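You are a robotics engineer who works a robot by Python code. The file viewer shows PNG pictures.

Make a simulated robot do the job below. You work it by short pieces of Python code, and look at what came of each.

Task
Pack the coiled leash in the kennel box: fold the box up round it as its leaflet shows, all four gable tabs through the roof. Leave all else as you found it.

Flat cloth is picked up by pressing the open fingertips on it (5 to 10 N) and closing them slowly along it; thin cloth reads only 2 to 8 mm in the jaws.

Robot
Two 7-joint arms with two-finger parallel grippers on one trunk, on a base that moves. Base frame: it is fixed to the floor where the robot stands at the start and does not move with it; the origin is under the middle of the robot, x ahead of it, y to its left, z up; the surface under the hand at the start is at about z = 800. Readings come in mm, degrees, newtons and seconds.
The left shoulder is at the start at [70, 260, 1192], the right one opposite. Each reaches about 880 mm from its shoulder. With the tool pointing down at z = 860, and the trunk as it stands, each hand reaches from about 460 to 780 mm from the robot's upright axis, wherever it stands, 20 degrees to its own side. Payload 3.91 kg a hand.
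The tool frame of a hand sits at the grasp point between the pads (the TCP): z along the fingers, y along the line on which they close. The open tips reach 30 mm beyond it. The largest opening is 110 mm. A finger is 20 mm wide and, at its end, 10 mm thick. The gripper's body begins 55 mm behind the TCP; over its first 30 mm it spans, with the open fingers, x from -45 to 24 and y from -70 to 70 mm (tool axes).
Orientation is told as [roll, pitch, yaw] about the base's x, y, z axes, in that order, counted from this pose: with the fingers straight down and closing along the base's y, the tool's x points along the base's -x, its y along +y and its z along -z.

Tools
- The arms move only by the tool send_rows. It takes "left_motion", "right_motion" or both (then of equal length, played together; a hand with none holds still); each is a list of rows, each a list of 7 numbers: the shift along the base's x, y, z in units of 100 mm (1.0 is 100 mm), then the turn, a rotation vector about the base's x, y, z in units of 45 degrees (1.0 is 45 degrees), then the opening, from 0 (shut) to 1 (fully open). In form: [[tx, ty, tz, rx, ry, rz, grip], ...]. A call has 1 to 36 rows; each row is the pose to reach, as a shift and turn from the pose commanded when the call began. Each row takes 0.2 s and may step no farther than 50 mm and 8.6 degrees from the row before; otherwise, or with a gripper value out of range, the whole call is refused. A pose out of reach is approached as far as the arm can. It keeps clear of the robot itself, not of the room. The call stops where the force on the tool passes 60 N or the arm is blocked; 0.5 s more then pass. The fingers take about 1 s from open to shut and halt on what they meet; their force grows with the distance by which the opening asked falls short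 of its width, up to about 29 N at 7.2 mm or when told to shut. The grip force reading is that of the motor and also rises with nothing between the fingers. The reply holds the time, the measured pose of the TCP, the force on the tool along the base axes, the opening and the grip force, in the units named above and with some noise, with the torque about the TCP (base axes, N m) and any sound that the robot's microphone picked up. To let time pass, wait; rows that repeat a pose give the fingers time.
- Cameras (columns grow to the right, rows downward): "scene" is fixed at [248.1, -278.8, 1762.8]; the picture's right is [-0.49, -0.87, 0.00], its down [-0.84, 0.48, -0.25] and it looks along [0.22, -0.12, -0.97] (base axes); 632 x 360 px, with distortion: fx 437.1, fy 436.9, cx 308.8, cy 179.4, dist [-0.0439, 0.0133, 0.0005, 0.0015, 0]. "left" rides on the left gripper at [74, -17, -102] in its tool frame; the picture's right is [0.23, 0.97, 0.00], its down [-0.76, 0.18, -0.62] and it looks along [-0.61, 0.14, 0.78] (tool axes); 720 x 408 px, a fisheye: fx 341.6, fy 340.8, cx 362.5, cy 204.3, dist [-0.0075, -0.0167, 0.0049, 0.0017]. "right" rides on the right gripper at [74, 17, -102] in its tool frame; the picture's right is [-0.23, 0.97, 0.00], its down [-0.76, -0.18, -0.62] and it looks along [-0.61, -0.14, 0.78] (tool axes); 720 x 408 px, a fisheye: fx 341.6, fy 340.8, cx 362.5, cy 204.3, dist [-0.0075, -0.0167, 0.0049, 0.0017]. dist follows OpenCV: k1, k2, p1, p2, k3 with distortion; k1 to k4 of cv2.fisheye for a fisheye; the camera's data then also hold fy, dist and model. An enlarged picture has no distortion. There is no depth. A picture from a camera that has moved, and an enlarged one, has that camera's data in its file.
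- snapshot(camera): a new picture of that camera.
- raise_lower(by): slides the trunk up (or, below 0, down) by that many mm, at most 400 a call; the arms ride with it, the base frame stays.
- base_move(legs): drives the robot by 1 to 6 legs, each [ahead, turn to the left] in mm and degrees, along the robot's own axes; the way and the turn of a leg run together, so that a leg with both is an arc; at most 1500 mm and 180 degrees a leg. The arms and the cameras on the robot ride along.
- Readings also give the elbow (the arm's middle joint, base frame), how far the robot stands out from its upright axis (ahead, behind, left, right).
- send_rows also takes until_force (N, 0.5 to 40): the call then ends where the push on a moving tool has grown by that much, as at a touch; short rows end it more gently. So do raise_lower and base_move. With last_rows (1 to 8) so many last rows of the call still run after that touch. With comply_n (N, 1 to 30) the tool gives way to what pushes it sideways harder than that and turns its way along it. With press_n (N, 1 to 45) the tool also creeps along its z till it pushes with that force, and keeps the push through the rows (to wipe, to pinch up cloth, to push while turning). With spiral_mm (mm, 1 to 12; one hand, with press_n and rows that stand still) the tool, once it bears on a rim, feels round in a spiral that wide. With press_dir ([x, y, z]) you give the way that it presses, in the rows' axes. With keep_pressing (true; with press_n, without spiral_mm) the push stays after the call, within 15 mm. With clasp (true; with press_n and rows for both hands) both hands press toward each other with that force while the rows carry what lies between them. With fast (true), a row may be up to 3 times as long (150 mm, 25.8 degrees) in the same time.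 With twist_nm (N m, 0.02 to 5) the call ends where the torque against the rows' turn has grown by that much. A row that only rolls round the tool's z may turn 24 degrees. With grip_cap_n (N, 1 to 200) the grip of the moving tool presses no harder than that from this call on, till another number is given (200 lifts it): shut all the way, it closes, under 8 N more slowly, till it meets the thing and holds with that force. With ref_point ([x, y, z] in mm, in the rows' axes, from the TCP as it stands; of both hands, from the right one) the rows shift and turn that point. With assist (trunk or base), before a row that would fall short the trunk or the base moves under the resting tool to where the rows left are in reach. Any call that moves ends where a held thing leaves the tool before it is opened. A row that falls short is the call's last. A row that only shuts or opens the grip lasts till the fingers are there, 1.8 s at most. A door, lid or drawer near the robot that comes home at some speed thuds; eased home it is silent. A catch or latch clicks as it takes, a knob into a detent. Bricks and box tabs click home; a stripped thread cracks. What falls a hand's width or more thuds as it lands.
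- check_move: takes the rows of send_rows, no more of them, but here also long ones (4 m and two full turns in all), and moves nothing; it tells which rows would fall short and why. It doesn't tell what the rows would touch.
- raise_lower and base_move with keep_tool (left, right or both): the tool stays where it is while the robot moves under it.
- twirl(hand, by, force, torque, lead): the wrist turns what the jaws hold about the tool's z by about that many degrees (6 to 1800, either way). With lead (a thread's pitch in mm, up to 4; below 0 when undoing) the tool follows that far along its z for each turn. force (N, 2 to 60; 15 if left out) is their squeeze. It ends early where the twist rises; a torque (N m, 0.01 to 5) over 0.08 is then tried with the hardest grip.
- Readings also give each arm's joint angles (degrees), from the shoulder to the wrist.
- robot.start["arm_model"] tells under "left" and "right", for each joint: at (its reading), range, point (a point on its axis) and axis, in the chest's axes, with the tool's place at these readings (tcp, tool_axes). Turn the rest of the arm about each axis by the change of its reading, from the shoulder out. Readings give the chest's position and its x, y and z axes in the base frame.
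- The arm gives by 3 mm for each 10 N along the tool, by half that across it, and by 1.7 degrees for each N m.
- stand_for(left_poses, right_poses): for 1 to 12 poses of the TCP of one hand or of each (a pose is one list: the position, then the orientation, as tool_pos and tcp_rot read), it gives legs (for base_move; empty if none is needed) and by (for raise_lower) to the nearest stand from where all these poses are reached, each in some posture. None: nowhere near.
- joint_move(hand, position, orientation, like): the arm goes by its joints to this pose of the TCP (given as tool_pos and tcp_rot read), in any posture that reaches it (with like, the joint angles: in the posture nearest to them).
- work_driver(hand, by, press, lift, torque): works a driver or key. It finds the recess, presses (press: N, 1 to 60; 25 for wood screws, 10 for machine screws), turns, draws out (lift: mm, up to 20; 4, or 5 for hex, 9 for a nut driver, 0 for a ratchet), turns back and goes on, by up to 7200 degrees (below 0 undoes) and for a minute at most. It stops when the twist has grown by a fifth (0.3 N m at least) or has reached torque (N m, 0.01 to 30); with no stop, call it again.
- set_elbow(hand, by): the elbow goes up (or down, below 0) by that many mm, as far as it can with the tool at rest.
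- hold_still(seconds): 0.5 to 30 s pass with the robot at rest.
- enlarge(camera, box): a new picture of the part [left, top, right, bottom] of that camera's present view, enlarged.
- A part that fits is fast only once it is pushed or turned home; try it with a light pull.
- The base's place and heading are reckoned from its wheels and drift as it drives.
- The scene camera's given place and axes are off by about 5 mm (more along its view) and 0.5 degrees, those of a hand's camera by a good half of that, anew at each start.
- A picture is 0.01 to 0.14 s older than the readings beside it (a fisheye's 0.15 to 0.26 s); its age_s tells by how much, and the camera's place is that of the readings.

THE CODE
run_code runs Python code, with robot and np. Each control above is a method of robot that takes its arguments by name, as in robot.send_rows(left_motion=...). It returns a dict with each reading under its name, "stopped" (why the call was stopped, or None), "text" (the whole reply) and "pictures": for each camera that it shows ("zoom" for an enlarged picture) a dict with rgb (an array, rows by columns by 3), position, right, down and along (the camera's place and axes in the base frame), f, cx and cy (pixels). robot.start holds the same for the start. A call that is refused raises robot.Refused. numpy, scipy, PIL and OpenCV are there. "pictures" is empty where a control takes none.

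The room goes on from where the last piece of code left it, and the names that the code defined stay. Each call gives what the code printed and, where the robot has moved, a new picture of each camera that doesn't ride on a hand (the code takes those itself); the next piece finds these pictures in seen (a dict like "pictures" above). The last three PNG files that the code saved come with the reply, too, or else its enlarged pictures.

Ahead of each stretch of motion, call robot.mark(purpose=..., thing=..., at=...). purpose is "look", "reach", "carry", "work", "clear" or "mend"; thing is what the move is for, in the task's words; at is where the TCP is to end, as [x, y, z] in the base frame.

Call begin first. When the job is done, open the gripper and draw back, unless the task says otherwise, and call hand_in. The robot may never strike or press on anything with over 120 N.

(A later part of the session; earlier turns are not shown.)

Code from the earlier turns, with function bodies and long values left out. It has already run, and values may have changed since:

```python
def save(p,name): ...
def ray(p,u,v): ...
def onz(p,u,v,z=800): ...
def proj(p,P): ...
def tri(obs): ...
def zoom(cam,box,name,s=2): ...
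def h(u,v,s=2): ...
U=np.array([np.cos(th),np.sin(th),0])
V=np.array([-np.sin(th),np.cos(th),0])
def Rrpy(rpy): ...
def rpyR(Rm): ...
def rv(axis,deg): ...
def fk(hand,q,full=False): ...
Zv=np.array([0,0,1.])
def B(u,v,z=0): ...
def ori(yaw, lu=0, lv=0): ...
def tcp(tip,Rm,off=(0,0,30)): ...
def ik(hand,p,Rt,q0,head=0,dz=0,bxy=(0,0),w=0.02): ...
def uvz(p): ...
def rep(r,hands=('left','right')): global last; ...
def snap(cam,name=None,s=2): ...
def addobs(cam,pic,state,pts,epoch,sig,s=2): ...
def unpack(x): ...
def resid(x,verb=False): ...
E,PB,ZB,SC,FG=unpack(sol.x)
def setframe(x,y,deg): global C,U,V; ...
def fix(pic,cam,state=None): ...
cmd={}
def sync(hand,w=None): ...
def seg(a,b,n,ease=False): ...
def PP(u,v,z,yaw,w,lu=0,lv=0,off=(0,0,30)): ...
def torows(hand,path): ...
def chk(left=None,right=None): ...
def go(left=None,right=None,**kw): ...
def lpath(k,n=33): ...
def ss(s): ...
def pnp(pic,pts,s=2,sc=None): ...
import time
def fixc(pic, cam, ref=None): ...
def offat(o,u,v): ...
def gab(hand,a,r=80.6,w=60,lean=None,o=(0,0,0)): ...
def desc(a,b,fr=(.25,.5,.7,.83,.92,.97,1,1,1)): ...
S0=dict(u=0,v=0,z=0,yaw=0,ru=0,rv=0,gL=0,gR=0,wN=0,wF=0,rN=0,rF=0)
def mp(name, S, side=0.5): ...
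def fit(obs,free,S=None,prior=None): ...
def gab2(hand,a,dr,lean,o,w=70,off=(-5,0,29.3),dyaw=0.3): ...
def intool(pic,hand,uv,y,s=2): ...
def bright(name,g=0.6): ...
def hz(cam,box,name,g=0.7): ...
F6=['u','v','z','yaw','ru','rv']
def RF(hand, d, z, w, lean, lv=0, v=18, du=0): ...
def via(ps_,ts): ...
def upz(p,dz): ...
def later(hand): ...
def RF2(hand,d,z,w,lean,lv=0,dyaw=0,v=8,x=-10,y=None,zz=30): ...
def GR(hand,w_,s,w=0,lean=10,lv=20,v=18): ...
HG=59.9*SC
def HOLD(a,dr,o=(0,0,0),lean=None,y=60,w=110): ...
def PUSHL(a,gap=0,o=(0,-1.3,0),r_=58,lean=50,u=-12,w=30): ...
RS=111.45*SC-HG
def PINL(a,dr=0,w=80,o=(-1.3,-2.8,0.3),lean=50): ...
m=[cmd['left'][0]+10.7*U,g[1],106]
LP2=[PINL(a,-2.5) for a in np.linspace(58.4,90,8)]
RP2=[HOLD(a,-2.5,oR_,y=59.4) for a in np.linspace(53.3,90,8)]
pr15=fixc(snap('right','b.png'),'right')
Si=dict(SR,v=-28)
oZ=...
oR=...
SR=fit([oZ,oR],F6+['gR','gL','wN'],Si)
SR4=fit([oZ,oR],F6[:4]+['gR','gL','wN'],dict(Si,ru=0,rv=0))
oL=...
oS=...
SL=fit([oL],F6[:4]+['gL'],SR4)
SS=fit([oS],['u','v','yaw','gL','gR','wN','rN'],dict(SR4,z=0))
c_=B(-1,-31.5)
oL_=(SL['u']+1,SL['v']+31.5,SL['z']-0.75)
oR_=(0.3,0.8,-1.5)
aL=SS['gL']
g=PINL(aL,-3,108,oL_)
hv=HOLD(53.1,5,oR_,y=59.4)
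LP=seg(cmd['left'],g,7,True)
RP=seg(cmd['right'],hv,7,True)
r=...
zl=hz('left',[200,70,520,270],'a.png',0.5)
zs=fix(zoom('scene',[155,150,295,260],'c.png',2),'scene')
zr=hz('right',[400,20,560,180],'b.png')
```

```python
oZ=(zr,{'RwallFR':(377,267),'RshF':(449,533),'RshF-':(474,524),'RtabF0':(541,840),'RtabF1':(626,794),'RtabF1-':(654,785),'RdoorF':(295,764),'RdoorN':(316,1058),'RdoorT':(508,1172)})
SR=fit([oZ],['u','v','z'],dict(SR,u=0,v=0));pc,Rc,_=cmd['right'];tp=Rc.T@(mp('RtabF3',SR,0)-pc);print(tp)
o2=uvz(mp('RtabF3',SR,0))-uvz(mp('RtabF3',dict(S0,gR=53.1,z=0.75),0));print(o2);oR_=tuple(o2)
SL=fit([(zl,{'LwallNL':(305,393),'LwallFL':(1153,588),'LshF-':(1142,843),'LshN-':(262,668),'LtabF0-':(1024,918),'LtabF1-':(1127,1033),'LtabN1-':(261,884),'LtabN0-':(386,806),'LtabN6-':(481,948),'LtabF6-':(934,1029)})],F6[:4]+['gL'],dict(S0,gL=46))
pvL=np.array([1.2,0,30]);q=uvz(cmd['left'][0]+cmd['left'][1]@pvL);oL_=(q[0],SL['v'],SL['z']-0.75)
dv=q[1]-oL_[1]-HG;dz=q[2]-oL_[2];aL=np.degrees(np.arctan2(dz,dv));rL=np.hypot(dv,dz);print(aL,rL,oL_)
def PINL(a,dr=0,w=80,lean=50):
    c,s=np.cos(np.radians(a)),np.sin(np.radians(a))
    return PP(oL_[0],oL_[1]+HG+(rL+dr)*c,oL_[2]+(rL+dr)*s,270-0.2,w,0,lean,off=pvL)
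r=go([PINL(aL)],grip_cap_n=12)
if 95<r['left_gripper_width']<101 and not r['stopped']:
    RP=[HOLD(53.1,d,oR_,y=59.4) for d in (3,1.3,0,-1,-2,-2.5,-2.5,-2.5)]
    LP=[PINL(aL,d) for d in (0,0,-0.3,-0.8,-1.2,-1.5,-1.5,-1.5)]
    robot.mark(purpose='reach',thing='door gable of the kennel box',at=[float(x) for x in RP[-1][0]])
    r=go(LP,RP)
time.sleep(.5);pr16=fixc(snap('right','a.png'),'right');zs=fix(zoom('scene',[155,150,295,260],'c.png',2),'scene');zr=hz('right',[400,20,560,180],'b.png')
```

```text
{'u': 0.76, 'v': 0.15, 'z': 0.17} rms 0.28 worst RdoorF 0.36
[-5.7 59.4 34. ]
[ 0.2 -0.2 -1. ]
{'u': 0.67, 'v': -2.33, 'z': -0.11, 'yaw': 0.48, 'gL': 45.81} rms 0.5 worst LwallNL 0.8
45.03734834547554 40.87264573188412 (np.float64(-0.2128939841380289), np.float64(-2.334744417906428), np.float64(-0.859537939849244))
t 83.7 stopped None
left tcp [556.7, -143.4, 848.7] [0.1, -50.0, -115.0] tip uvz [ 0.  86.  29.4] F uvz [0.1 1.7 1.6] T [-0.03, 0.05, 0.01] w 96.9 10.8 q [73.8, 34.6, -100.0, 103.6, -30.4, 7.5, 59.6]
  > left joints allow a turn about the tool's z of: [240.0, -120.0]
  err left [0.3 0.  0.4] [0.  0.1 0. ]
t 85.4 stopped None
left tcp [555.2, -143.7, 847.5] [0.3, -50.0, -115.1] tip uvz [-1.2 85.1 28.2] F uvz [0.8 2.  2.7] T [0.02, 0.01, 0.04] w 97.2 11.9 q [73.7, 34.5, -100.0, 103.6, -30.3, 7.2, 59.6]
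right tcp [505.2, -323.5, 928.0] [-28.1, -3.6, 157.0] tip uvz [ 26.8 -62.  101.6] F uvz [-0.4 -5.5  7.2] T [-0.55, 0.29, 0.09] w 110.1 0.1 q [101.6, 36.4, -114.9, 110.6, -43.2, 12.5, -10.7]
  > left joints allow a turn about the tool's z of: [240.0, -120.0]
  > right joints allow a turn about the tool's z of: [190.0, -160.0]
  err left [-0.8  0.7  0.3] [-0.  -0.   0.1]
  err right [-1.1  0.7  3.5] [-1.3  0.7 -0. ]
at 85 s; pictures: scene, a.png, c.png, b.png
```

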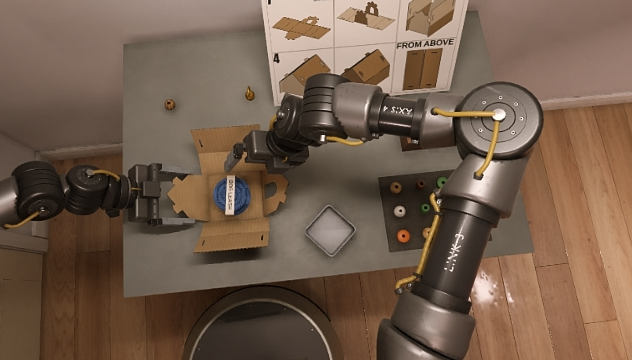

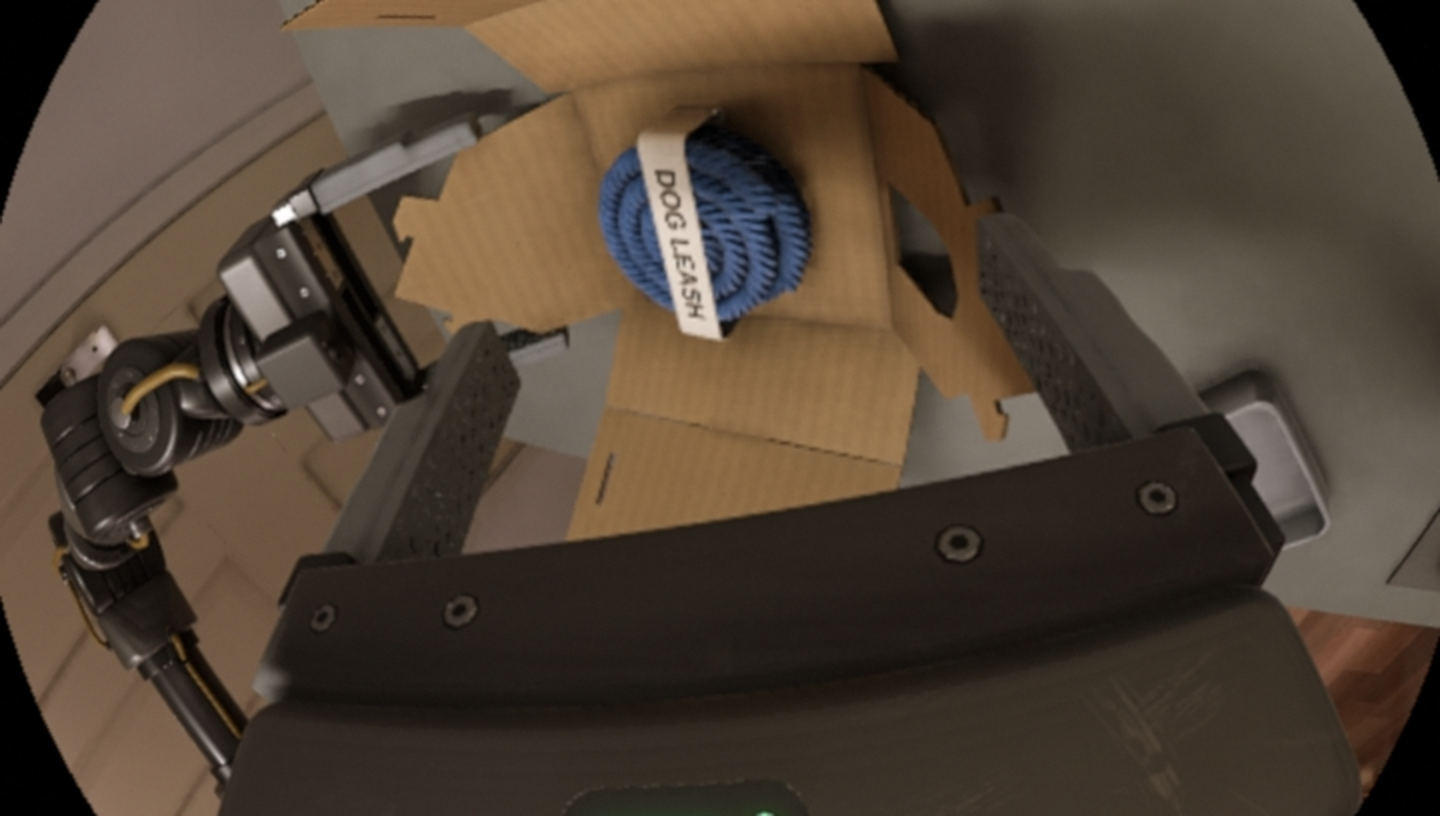

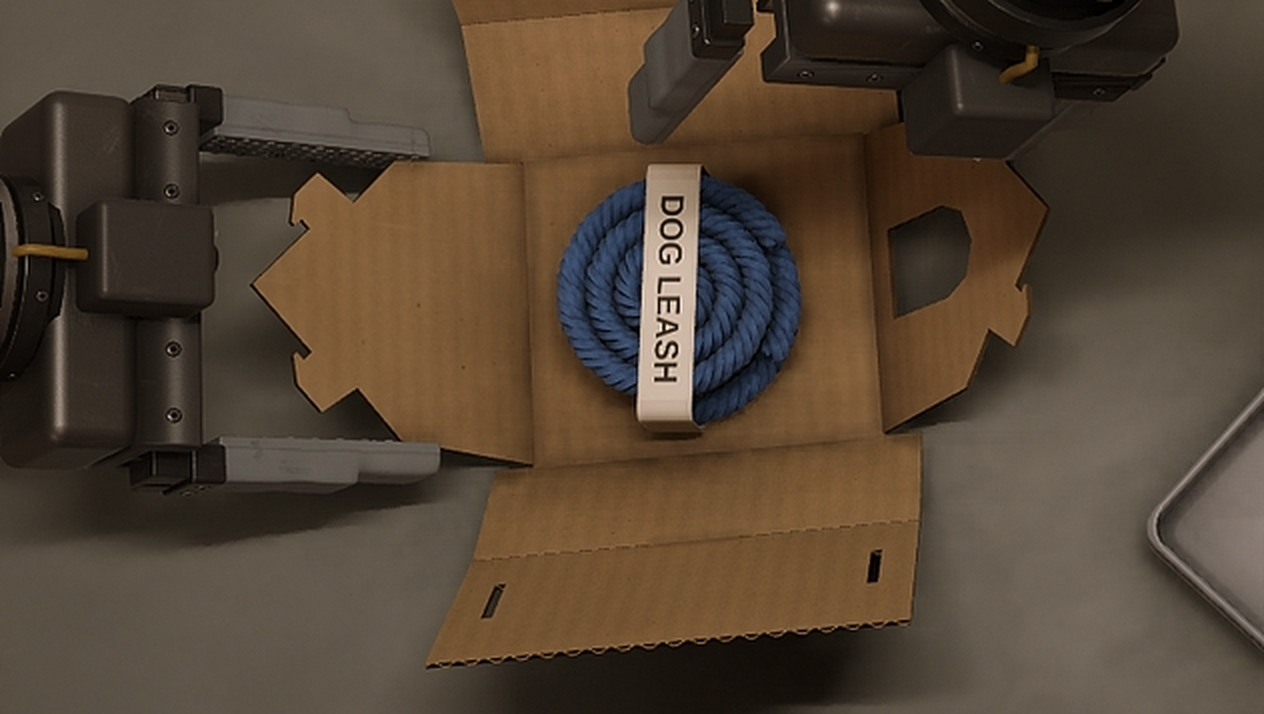

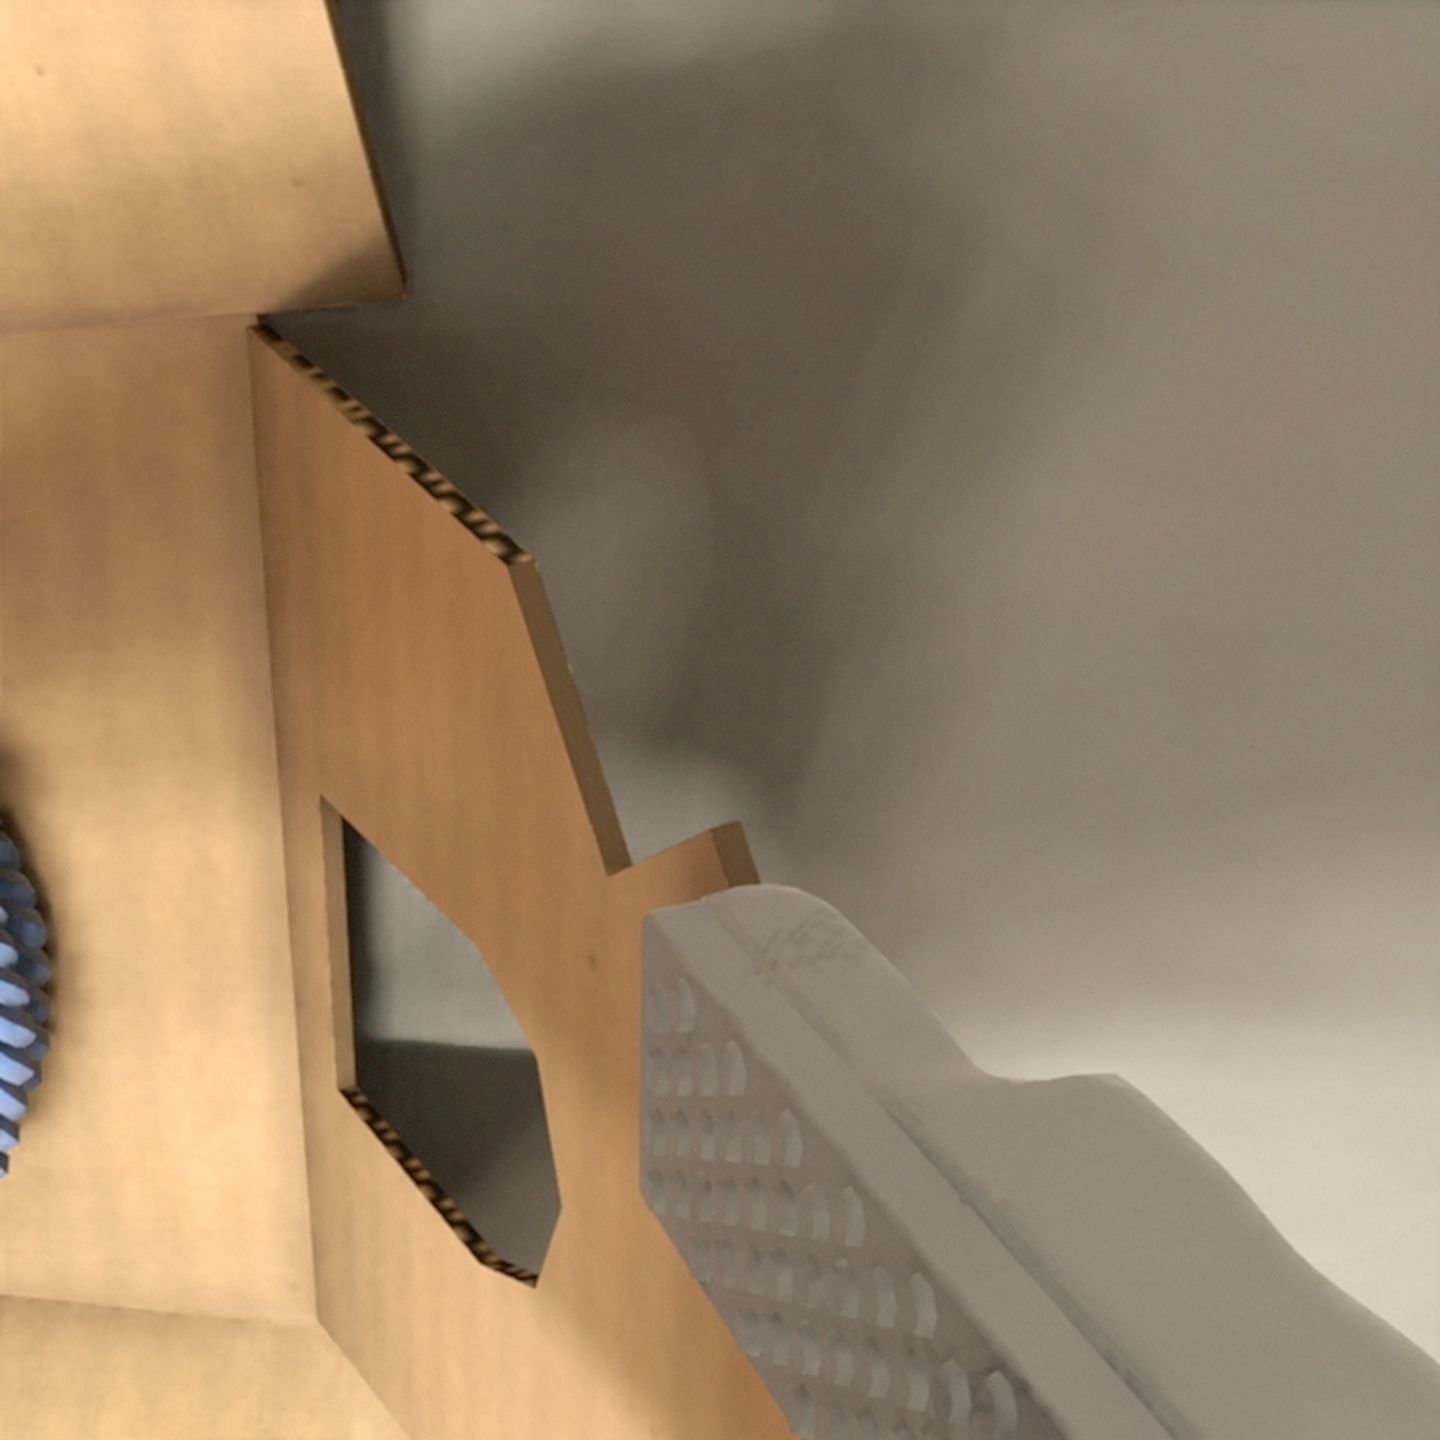

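```python
oZ=(zr,{'RwallFR':(402,293),'RshF':(509,569),'RshF-':(536,561),'RtabF0':(607,877),'RtabF1':(711,830),'RtabF1-':(739,821),'RdoorF':(320,794),'RdoorN':(338,1090),'RdoorT':(561,1208)})
oR=(pr16,{'Lapex':(395,294),'LtabF1':(402,197),'LtabF0':(438,201),'NcutL':(606,408),'NcutR':(900,466),'FcutL':(465,28),'RshN':(948,399),'RtabN1':(985,440),'FroofL':(284,30)})
SR=fit([oZ,oR],F6+['gR','gL','wN','wF','rF'],dict(SR,v=-3));pc,Rc,_=cmd['right'];print(Rc.T@(mp('RtabF3',SR,0)-pc))
oS=(zs,{'Lapex':(253,286),'LtabF1':(318,175),'LtabN1':(321,411),'LshF':(393,163),'RwallNR':(920,434),'NcutR':(920,520),'NcutL':(473,561),'NroofL':(428,661),'NroofR':(910,619),'Rapex':(1046,208),'RshN':(965,388),'FcutL':(461,26),'RtabN1':(1014,345)})
SS=fit([oS],['u','v','yaw','gL','gR','wN','rN','wF'],dict(SS,u=0,v=0))
zl=hz('left',[200,70,520,270],'a.png',0.5)
```

```text
{'u': -2.25, 'v': 1.99, 'z': -3.07, 'yaw': -0.56, 'ru': 1.92, 'rv': 0.17, 'gR': 52.23, 'gL': 45.88, 'wN': 45.56, 'wF': 35.81, 'rF': 32.2} rms 0.57 worst RwallFR 1.3
[-8.9 64.7 33.7]
{'u': -2.66, 'v': -3.74, 'yaw': -0.11, 'gL': 46.04, 'gR': 52.28, 'wN': 47.3, 'rN': 11.94, 'wF': 37.99} rms 0.58 worst RwallNR 1.32
at 85 s; pictures: a.png
```

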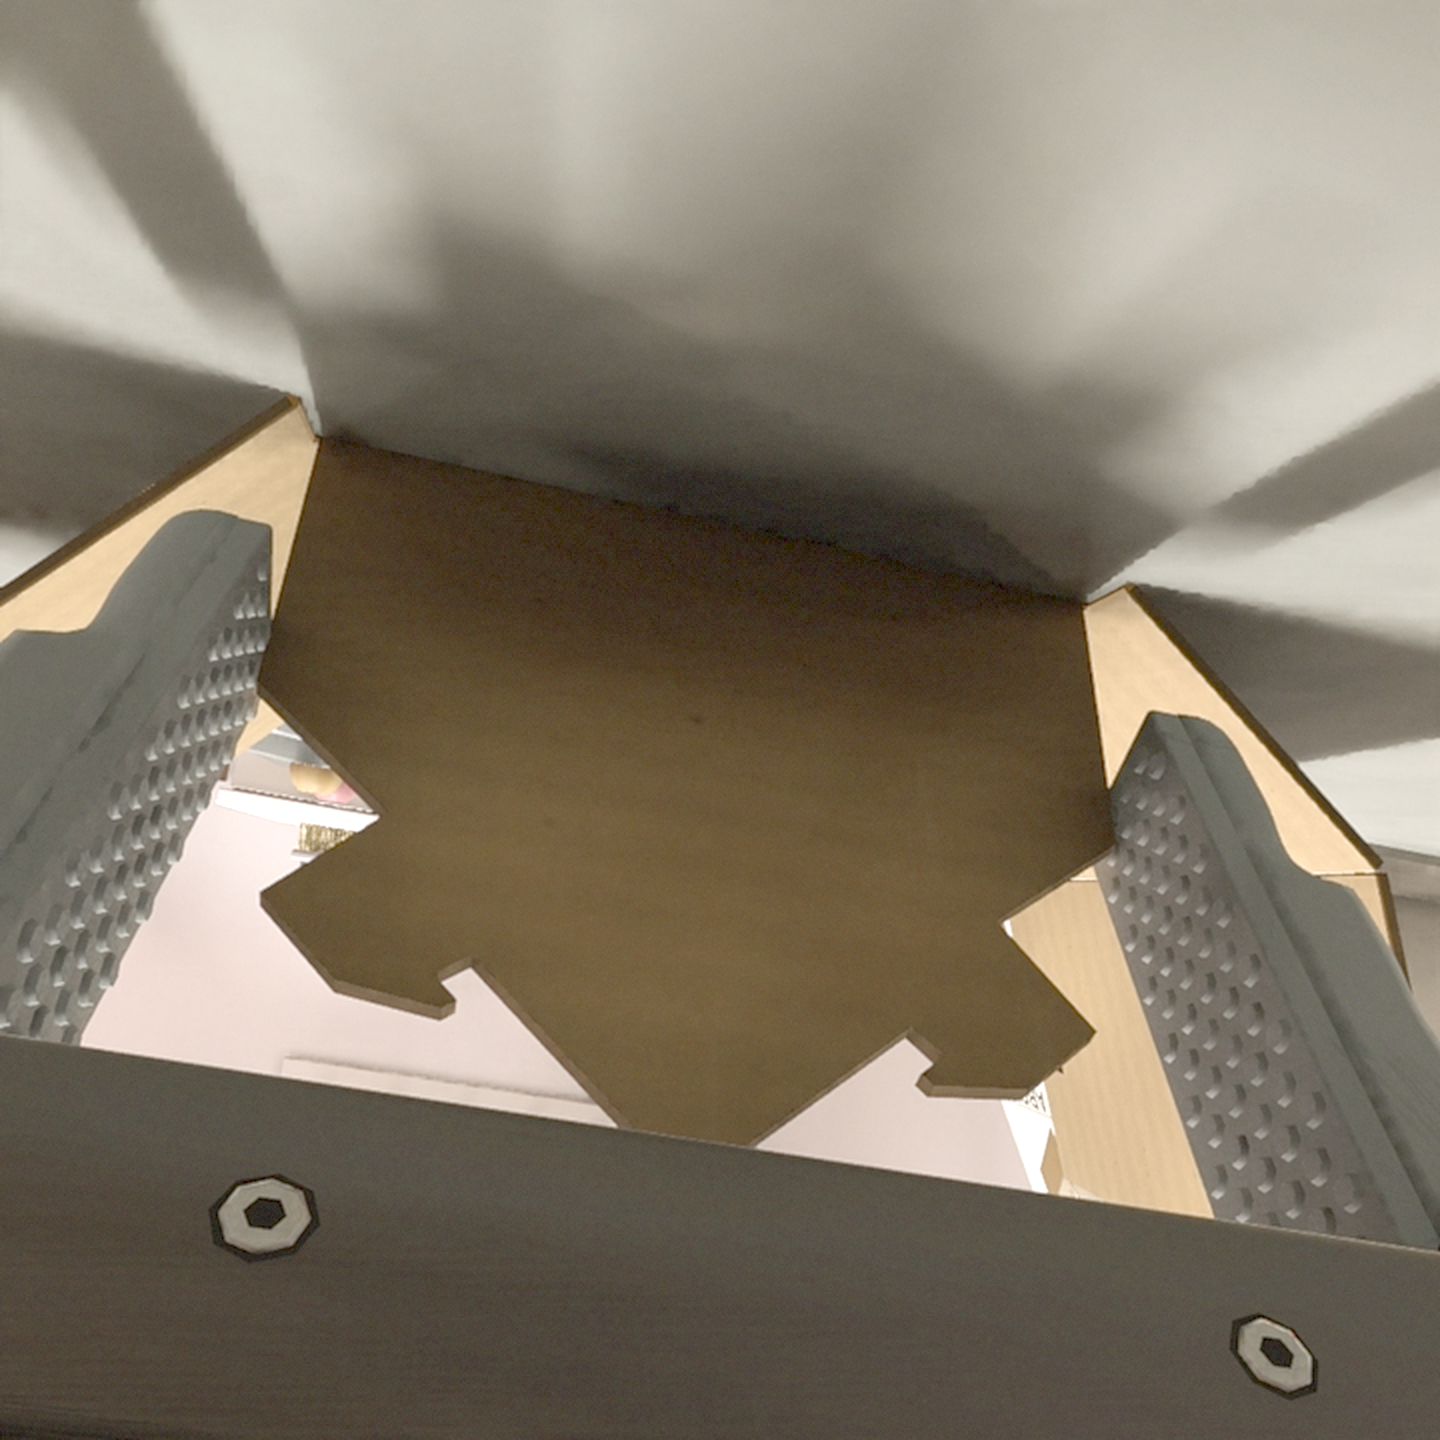

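```python
oR0=oR_;oR_=(-1.6,-5.5,-1.0)
RP=[HOLD(53.1,d,oR0,y=59.4) for d in (1.5,5)]+[HOLD(52.8,d,oR_,y=59.6) for d in (3,2.5,1,-0.5,-2,-3,-3.5,-3.5)]
robot.mark(purpose='mend',thing='door gable of the kennel box',at=[float(x) for x in RP[-1][0]])
r=go([cmd['left']]*len(RP),RP,grip_cap_n=8)
time.sleep(.5);pr16=fixc(snap('right','a.png'),'right');zs=fix(zoom('scene',[155,150,295,260],'c.png',2),'scene');zr=hz('right',[400,20,560,180],'b.png')
```

```text
t 87.6 stopped None
left tcp [554.4, -144.1, 847.8] [0.2, -49.9, -115.6] tip uvz [-2.  84.5 28.5] F uvz [0.2 0.3 1.7] T [-0.01, 0.04, -0.05] w 97.1 9.5 q [73.7, 34.3, -100.0, 103.4, -30.4, 7.7, 59.3]
right tcp [501.4, -327.7, 925.7] [-28.7, -3.6, 157.0] tip uvz [ 25.2 -67.1  99.4] F uvz [-0.9 -4.6  5.3] T [-0.48, 0.27, -0.01] w 110.1 0.4 q [101.1, 37.5, -114.8, 111.3, -42.9, 12.1, -11.5]
  > left joints allow a turn about the tool's z of: [240.0, -120.0]
  > right joints allow a turn about the tool's z of: [190.0, -160.0]
  err left [-1.6  0.3  0.6] [ 0.1 -0.  -0.5]
  err right [-1.2  0.4  2. ] [-1.   0.6 -0.1]
at 88 s; pictures: scene, a.png, c.png, b.png
```

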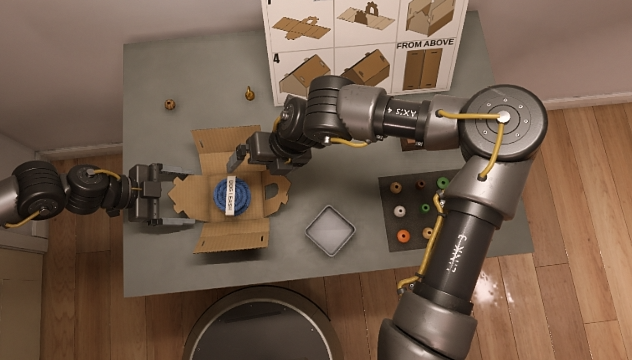

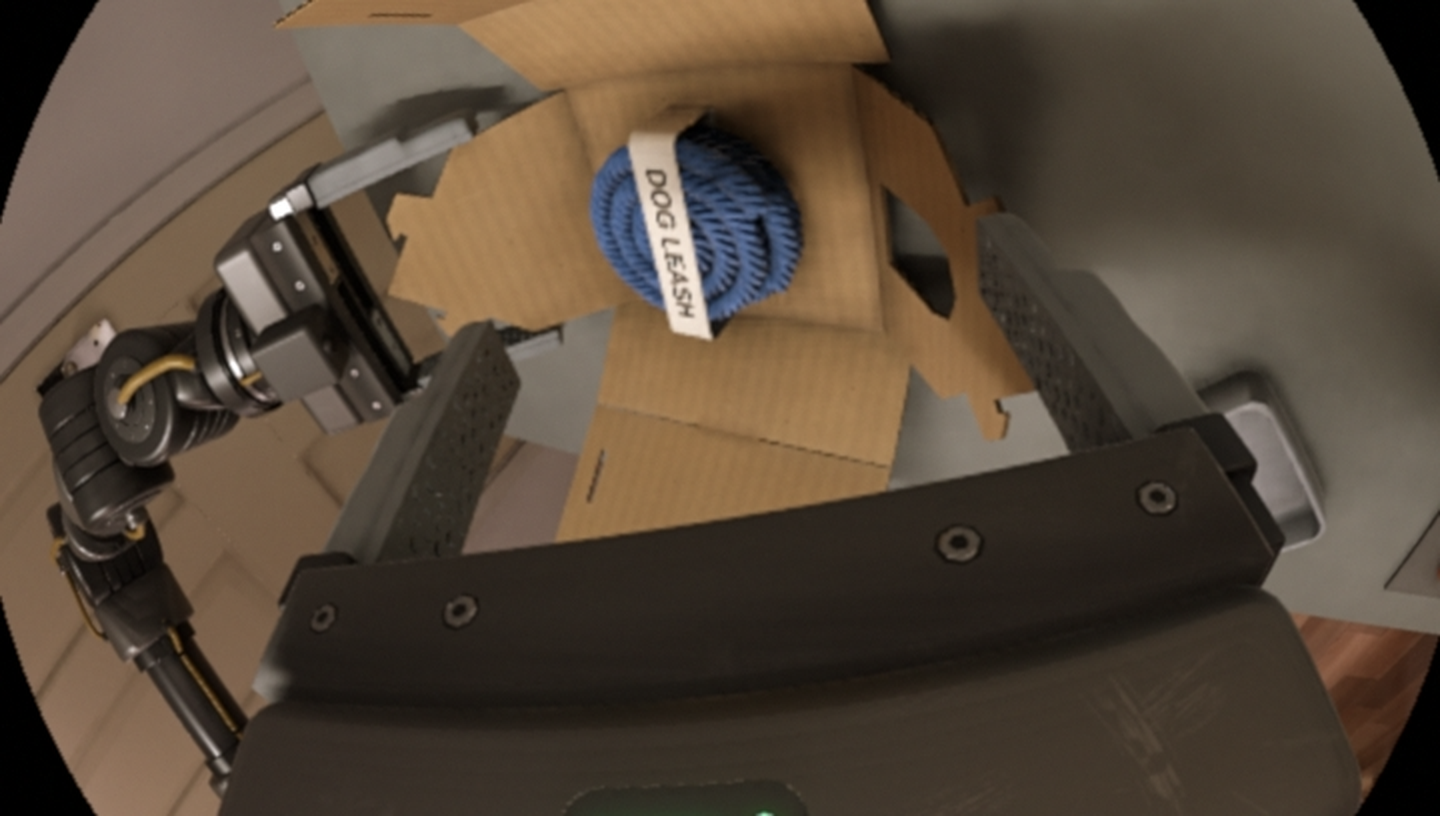

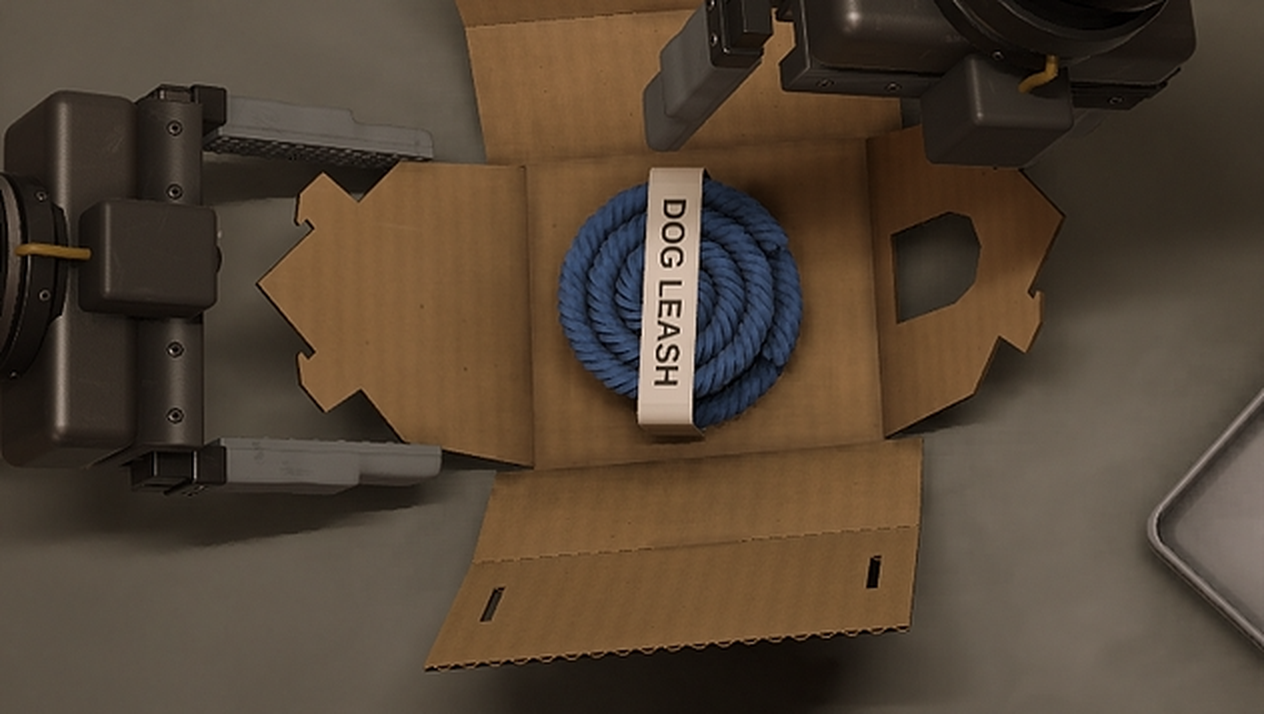

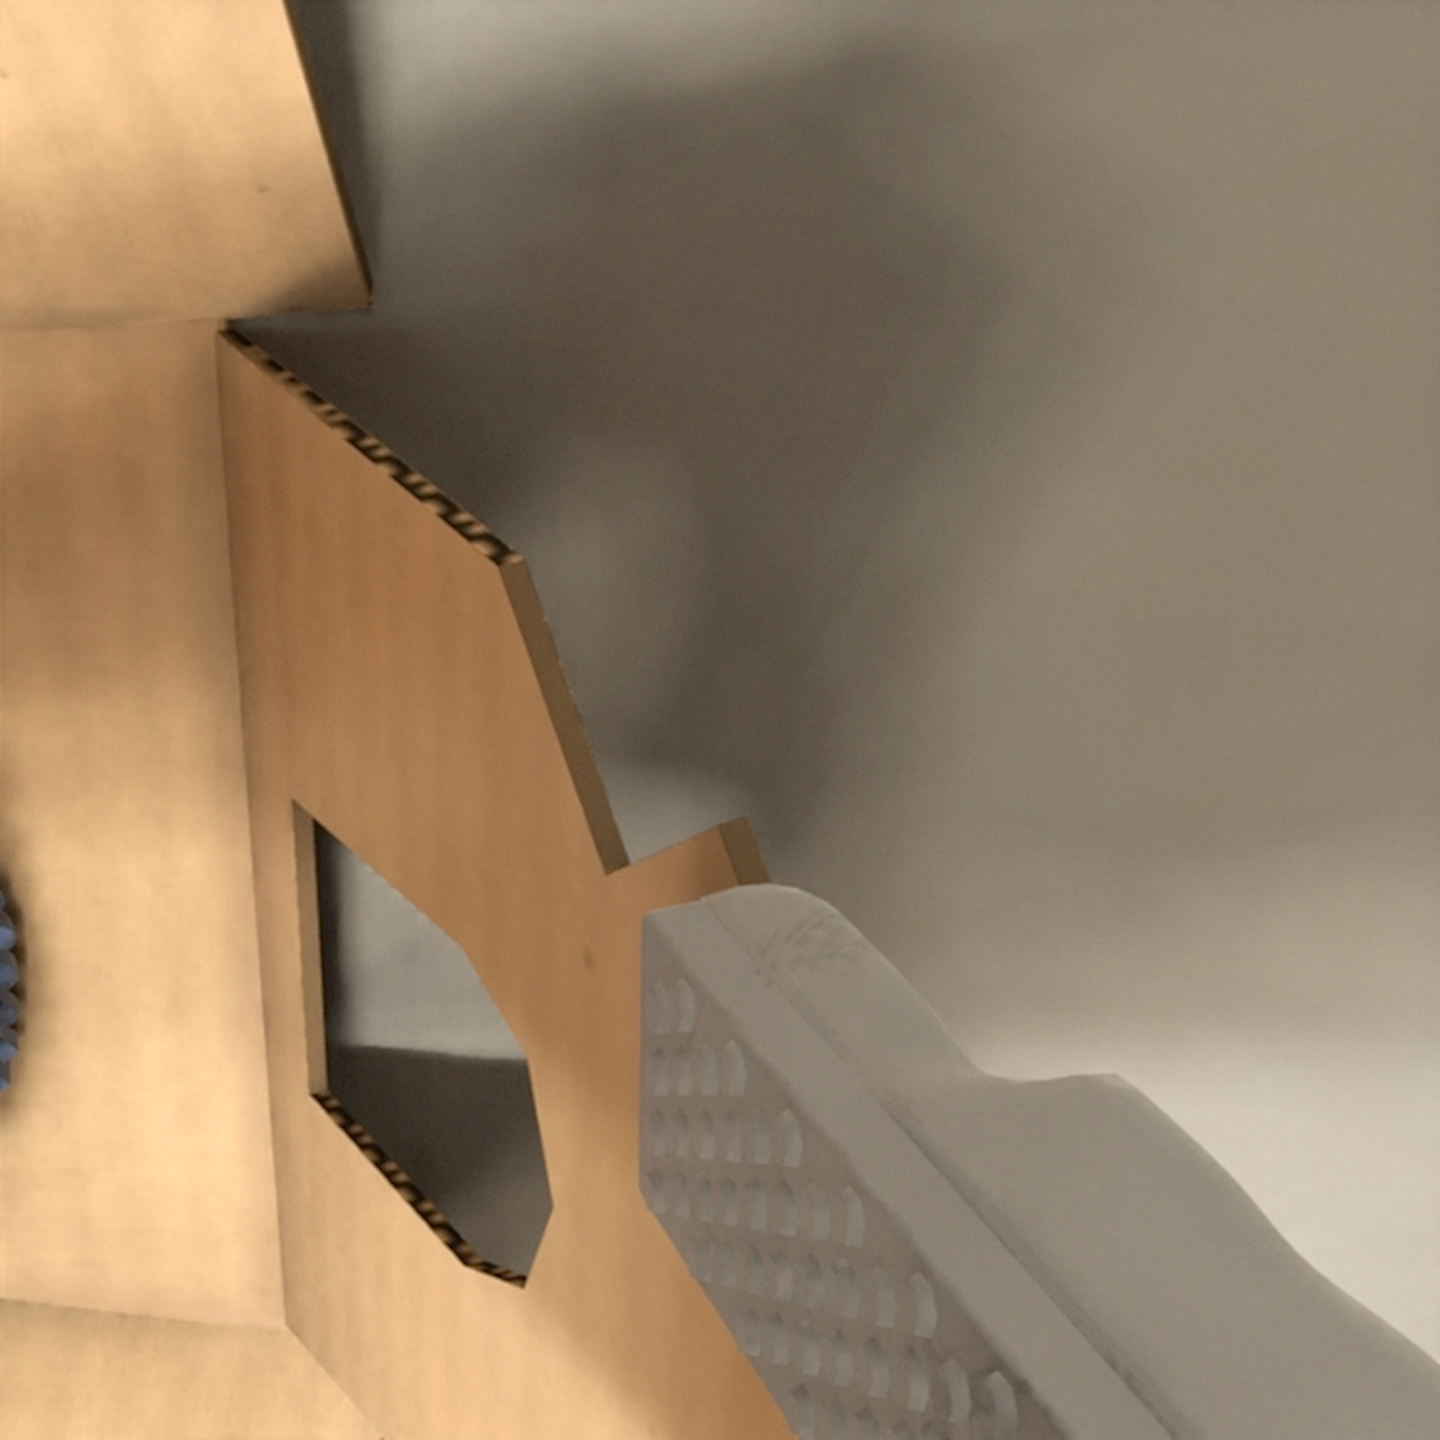

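```python
oS=(zs,{'Lapex':(259,285),'LtabF1':(323,175),'LtabN1':(325,411),'LshF':(398,163),'RwallNR':(921,439),'NcutR':(919,525),'NcutL':(472,564),'NroofL':(426,664),'NroofR':(909,623),'Rapex':(1062,215),'RshN':(974,394),'FcutL':(465,28),'RtabN1':(1026,351)})
SS=fit([oS],['u','v','yaw','gL','gR','wN','rN','wF'],SS)
oR_=(SS['u']+1.1,SS['v']-1.7,-1.0);aR=SS['gR']
a=[cmd['right'][0]+(-V*np.cos(np.radians(aR))+Zv*np.sin(np.radians(aR)))*9,cmd['right'][1],110]
hv=HOLD(aR,6,oR_,lean=-(90-aR)-2,y=59.6)
RP=seg(cmd['right'],a,3)+seg(a,hv,4)
if chk(None,RP): r=go(None,RP);print(r['right_elbow'])
time.sleep(.6);pr16=fixc(snap('right','a.png'),'right');zs=fix(zoom('scene',[155,150,295,260],'c.png',2),'scene');zr=hz('right',[400,20,560,180],'b.png')
```

```text
{'u': -3.87, 'v': -4.14, 'yaw': -0.47, 'gL': 47.57, 'gR': 49.09, 'wN': 47.24, 'rN': 12.21, 'wF': 37.77} rms 0.55 worst RwallNR 1.3
check: every row is in reach
t 89.5 stopped stopped in row 6 (left hand): the held thing left the tool; the commanded pose is now the measured one
right tcp [495.7, -340.0, 932.5] [-36.3, -3.2, 157.6] tip uvz [ 25.2 -77.3 108.4] F uvz [0.4 0.5 0.6] T [0.05, -0.02, 0.02] w 110.0 0.0 q [98.9, 43.9, -113.4, 111.9, -38.2, 14.9, -16.3]
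  > right joints allow a turn about the tool's z of: [190.0, -160.0]
  > stopped in row 6 (left hand): the held thing left the tool; the commanded pose is now the measured one
[254.4, -611.6, 1225.2]
at 90 s; pictures: scene, a.png, c.png, b.png
```

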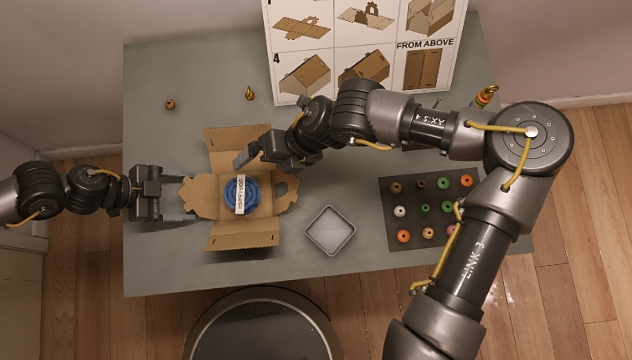

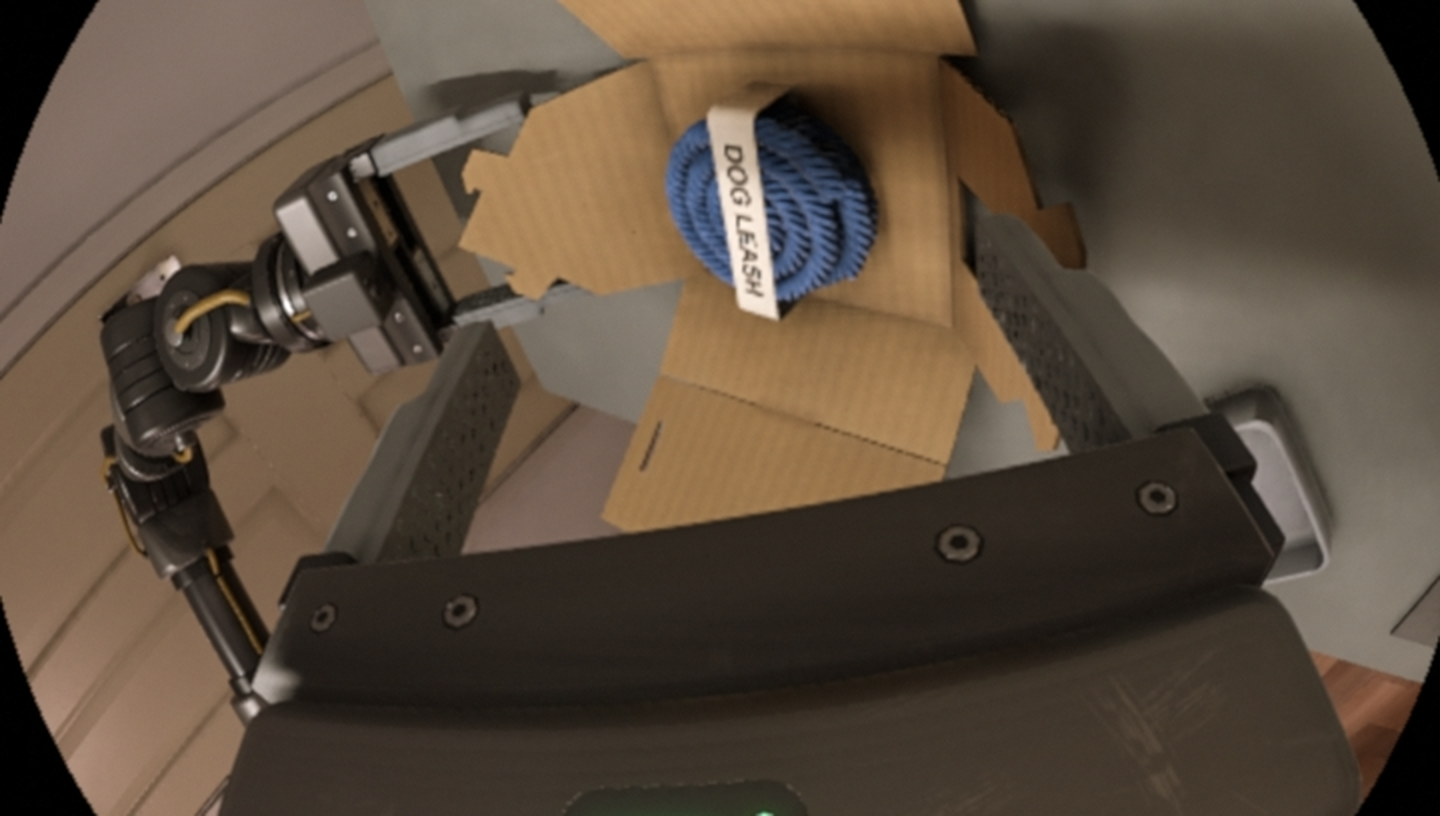

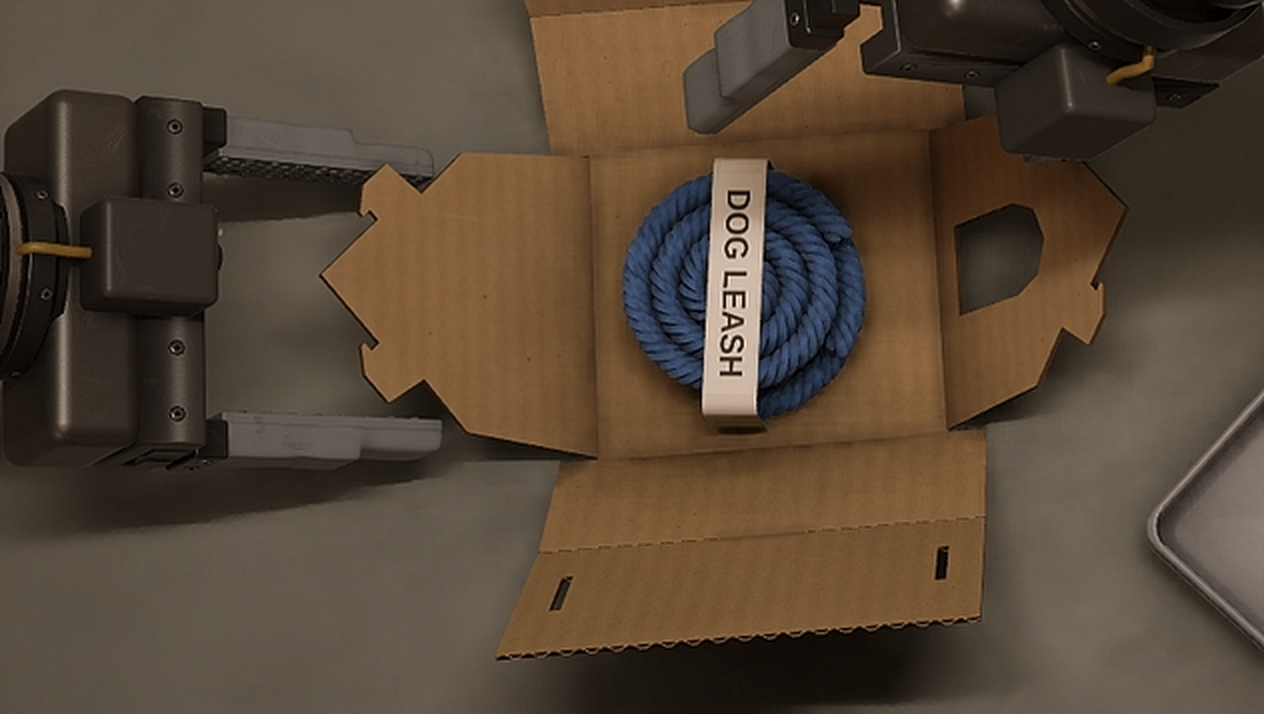

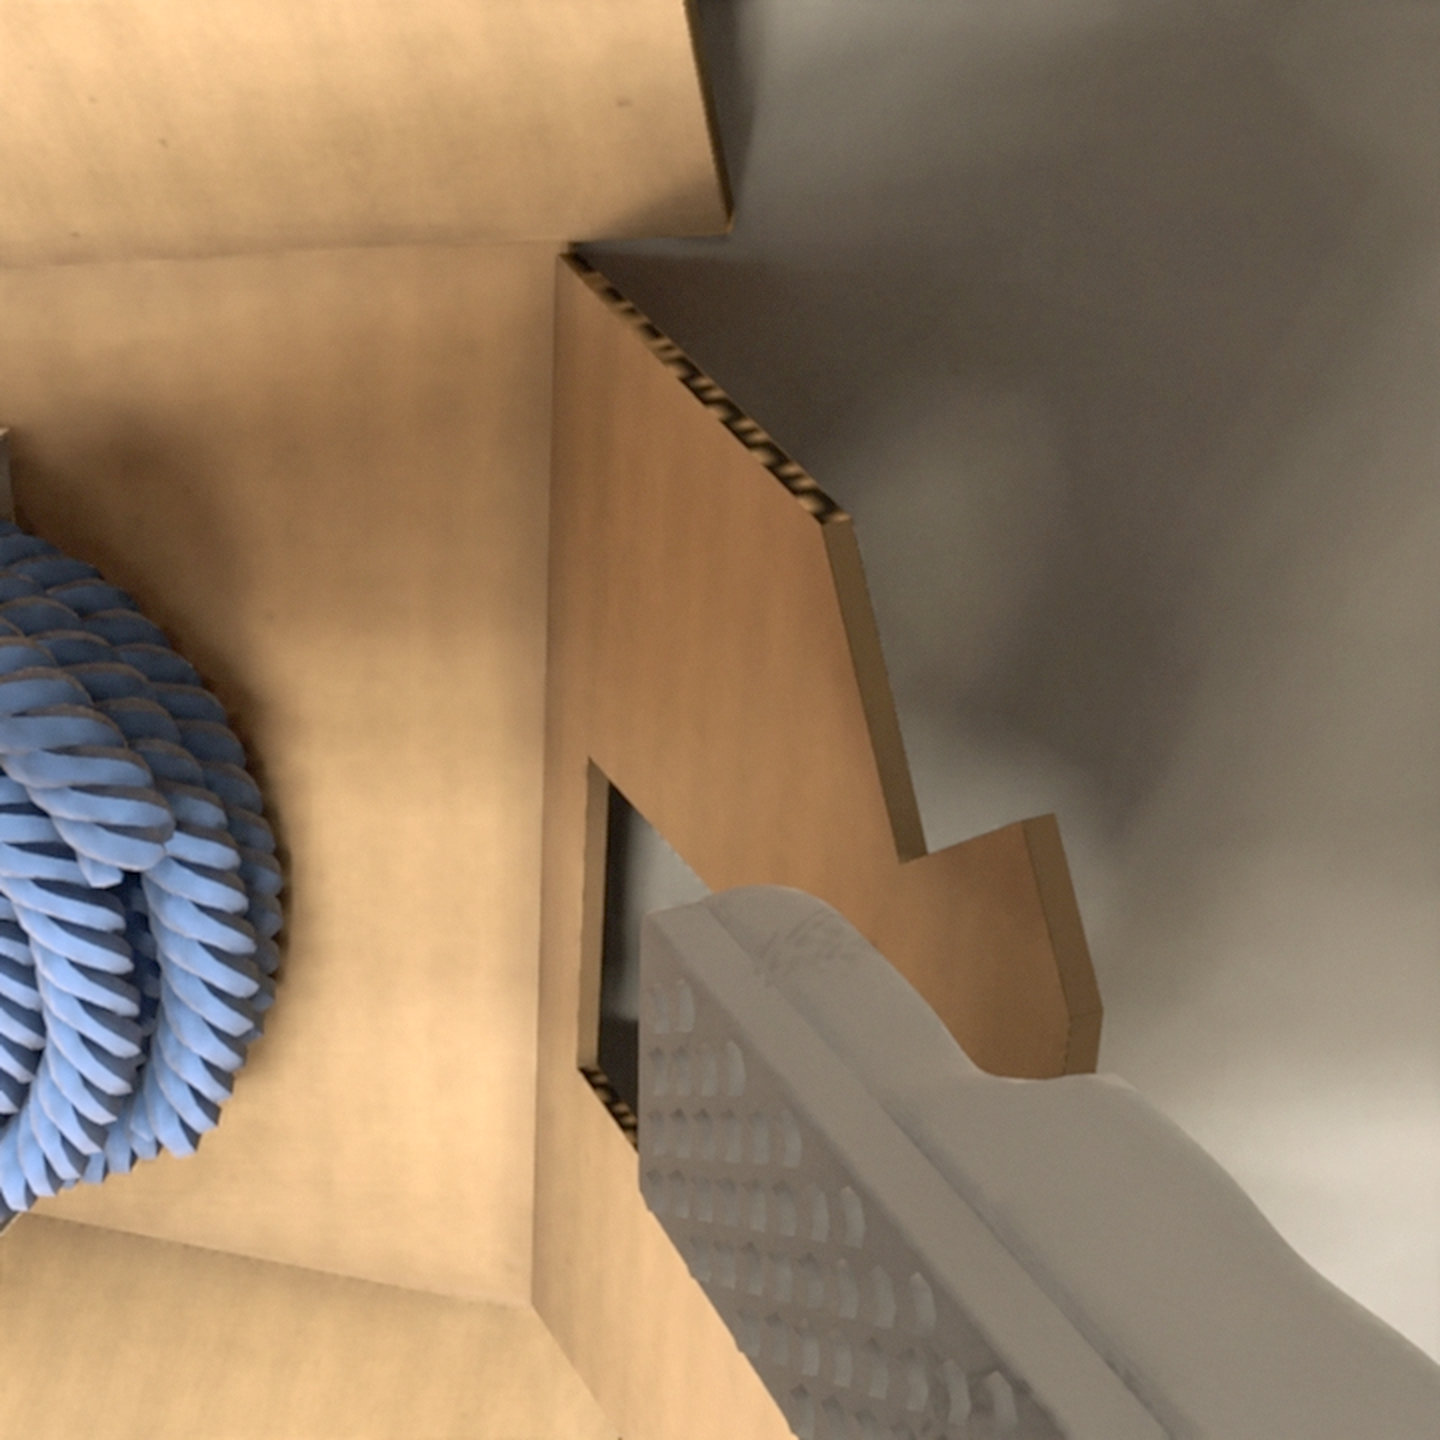

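```python
sync('left',80)
oZ=(zr,{'RwallFR':(727,229),'RshF':(821,525),'RshF-':(850,519),'RtabF0':(900,863),'RtabF1':(1022,820),'RtabF1-':(1055,813),'RdoorF':(588,756),'RdoorN':(577,1069),'RtabF2':(1070,1015),'RtabF2-':(1103,1008)})
oR=(pr16,{'Lapex':(459,247),'LtabF1':(473,151),'LtabF0':(507,158),'LshF':(533,112),'NcutL':(661,374),'NcutR':(946,466),'RshN':(1003,403),'RtabN1':(1038,450),'NroofL':(603,518),'LtabN1':(539,298),'LshN':(600,294)})
SR=fit([oZ,oR],F6+['gR','gL','wN','rN'],dict(SR,v=-25,ru=0));pc,Rc,_=cmd['right'];print(Rc.T@(mp('RtabF3',SR,0)-pc))
oS=(zs,{'Lapex':(321,276),'LtabF1':(385,166),'LtabN1':(389,401),'LshF':(461,154),'LshN':(468,431),'RwallNR':(985,431),'NcutR':(985,517),'NcutL':(539,553),'NroofL':(497,654),'NroofR':(980,615),'Rapex':(1125,208),'RshN':(1038,385),'FcutL':(529,18),'RtabN1':(1089,343)})
SS=fit([oS],['u','v','yaw','gL','gR','wN','rN','wF'],dict(SS,v=-25))
S2=fit([oZ],['u','v','z'],dict(SR,gR=SS['gR']));print(Rc.T@(mp('RtabF3',S2,0)-pc))
tabW=mp('RtabF3',S2,0)
c_=B(SS['u']+0.8,SS['v']-1.6);setframe(c_[0],c_[1],np.degrees(np.arctan2(U[1],U[0]))+SS['yaw']);aR=SS['gR']
oR_=tuple(uvz(tabW)-uvz(mp('RtabF3',dict(S0,gR=aR,z=0.75),0)));print(np.array(oR_),uvz(cmd['right'][0]+cmd['right'][1]@[-5.8,60,30]),uvz(tabW))
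```

```text
{'u': -1.98, 'v': -25.5, 'z': -0.6, 'yaw': -0.98, 'ru': 0.04, 'rv': -0.43, 'gR': 49.91, 'gL': 45.53, 'wN': 45.86, 'rN': 13.16} rms 0.6 worst LshF 1.37
[-8.1 77.9 23.3]
{'u': -2.68, 'v': -26.29, 'yaw': -0.78, 'gL': 45.38, 'gR': 50.24, 'wN': 47.05, 'rN': 12.09, 'wF': 38.69} rms 0.52 worst RwallNR 1.27
{'u': -1.74, 'v': -25.9, 'z': -0.45} rms 0.41 worst RdoorN 0.73
[-7.9 77.6 22.9]
[-0.8  1.9 -1.1] [ 22.7 -97.8  73.2] [  21.4 -116.3   68.7]
at 90 s; pictures: none, as the robot has not moved
```

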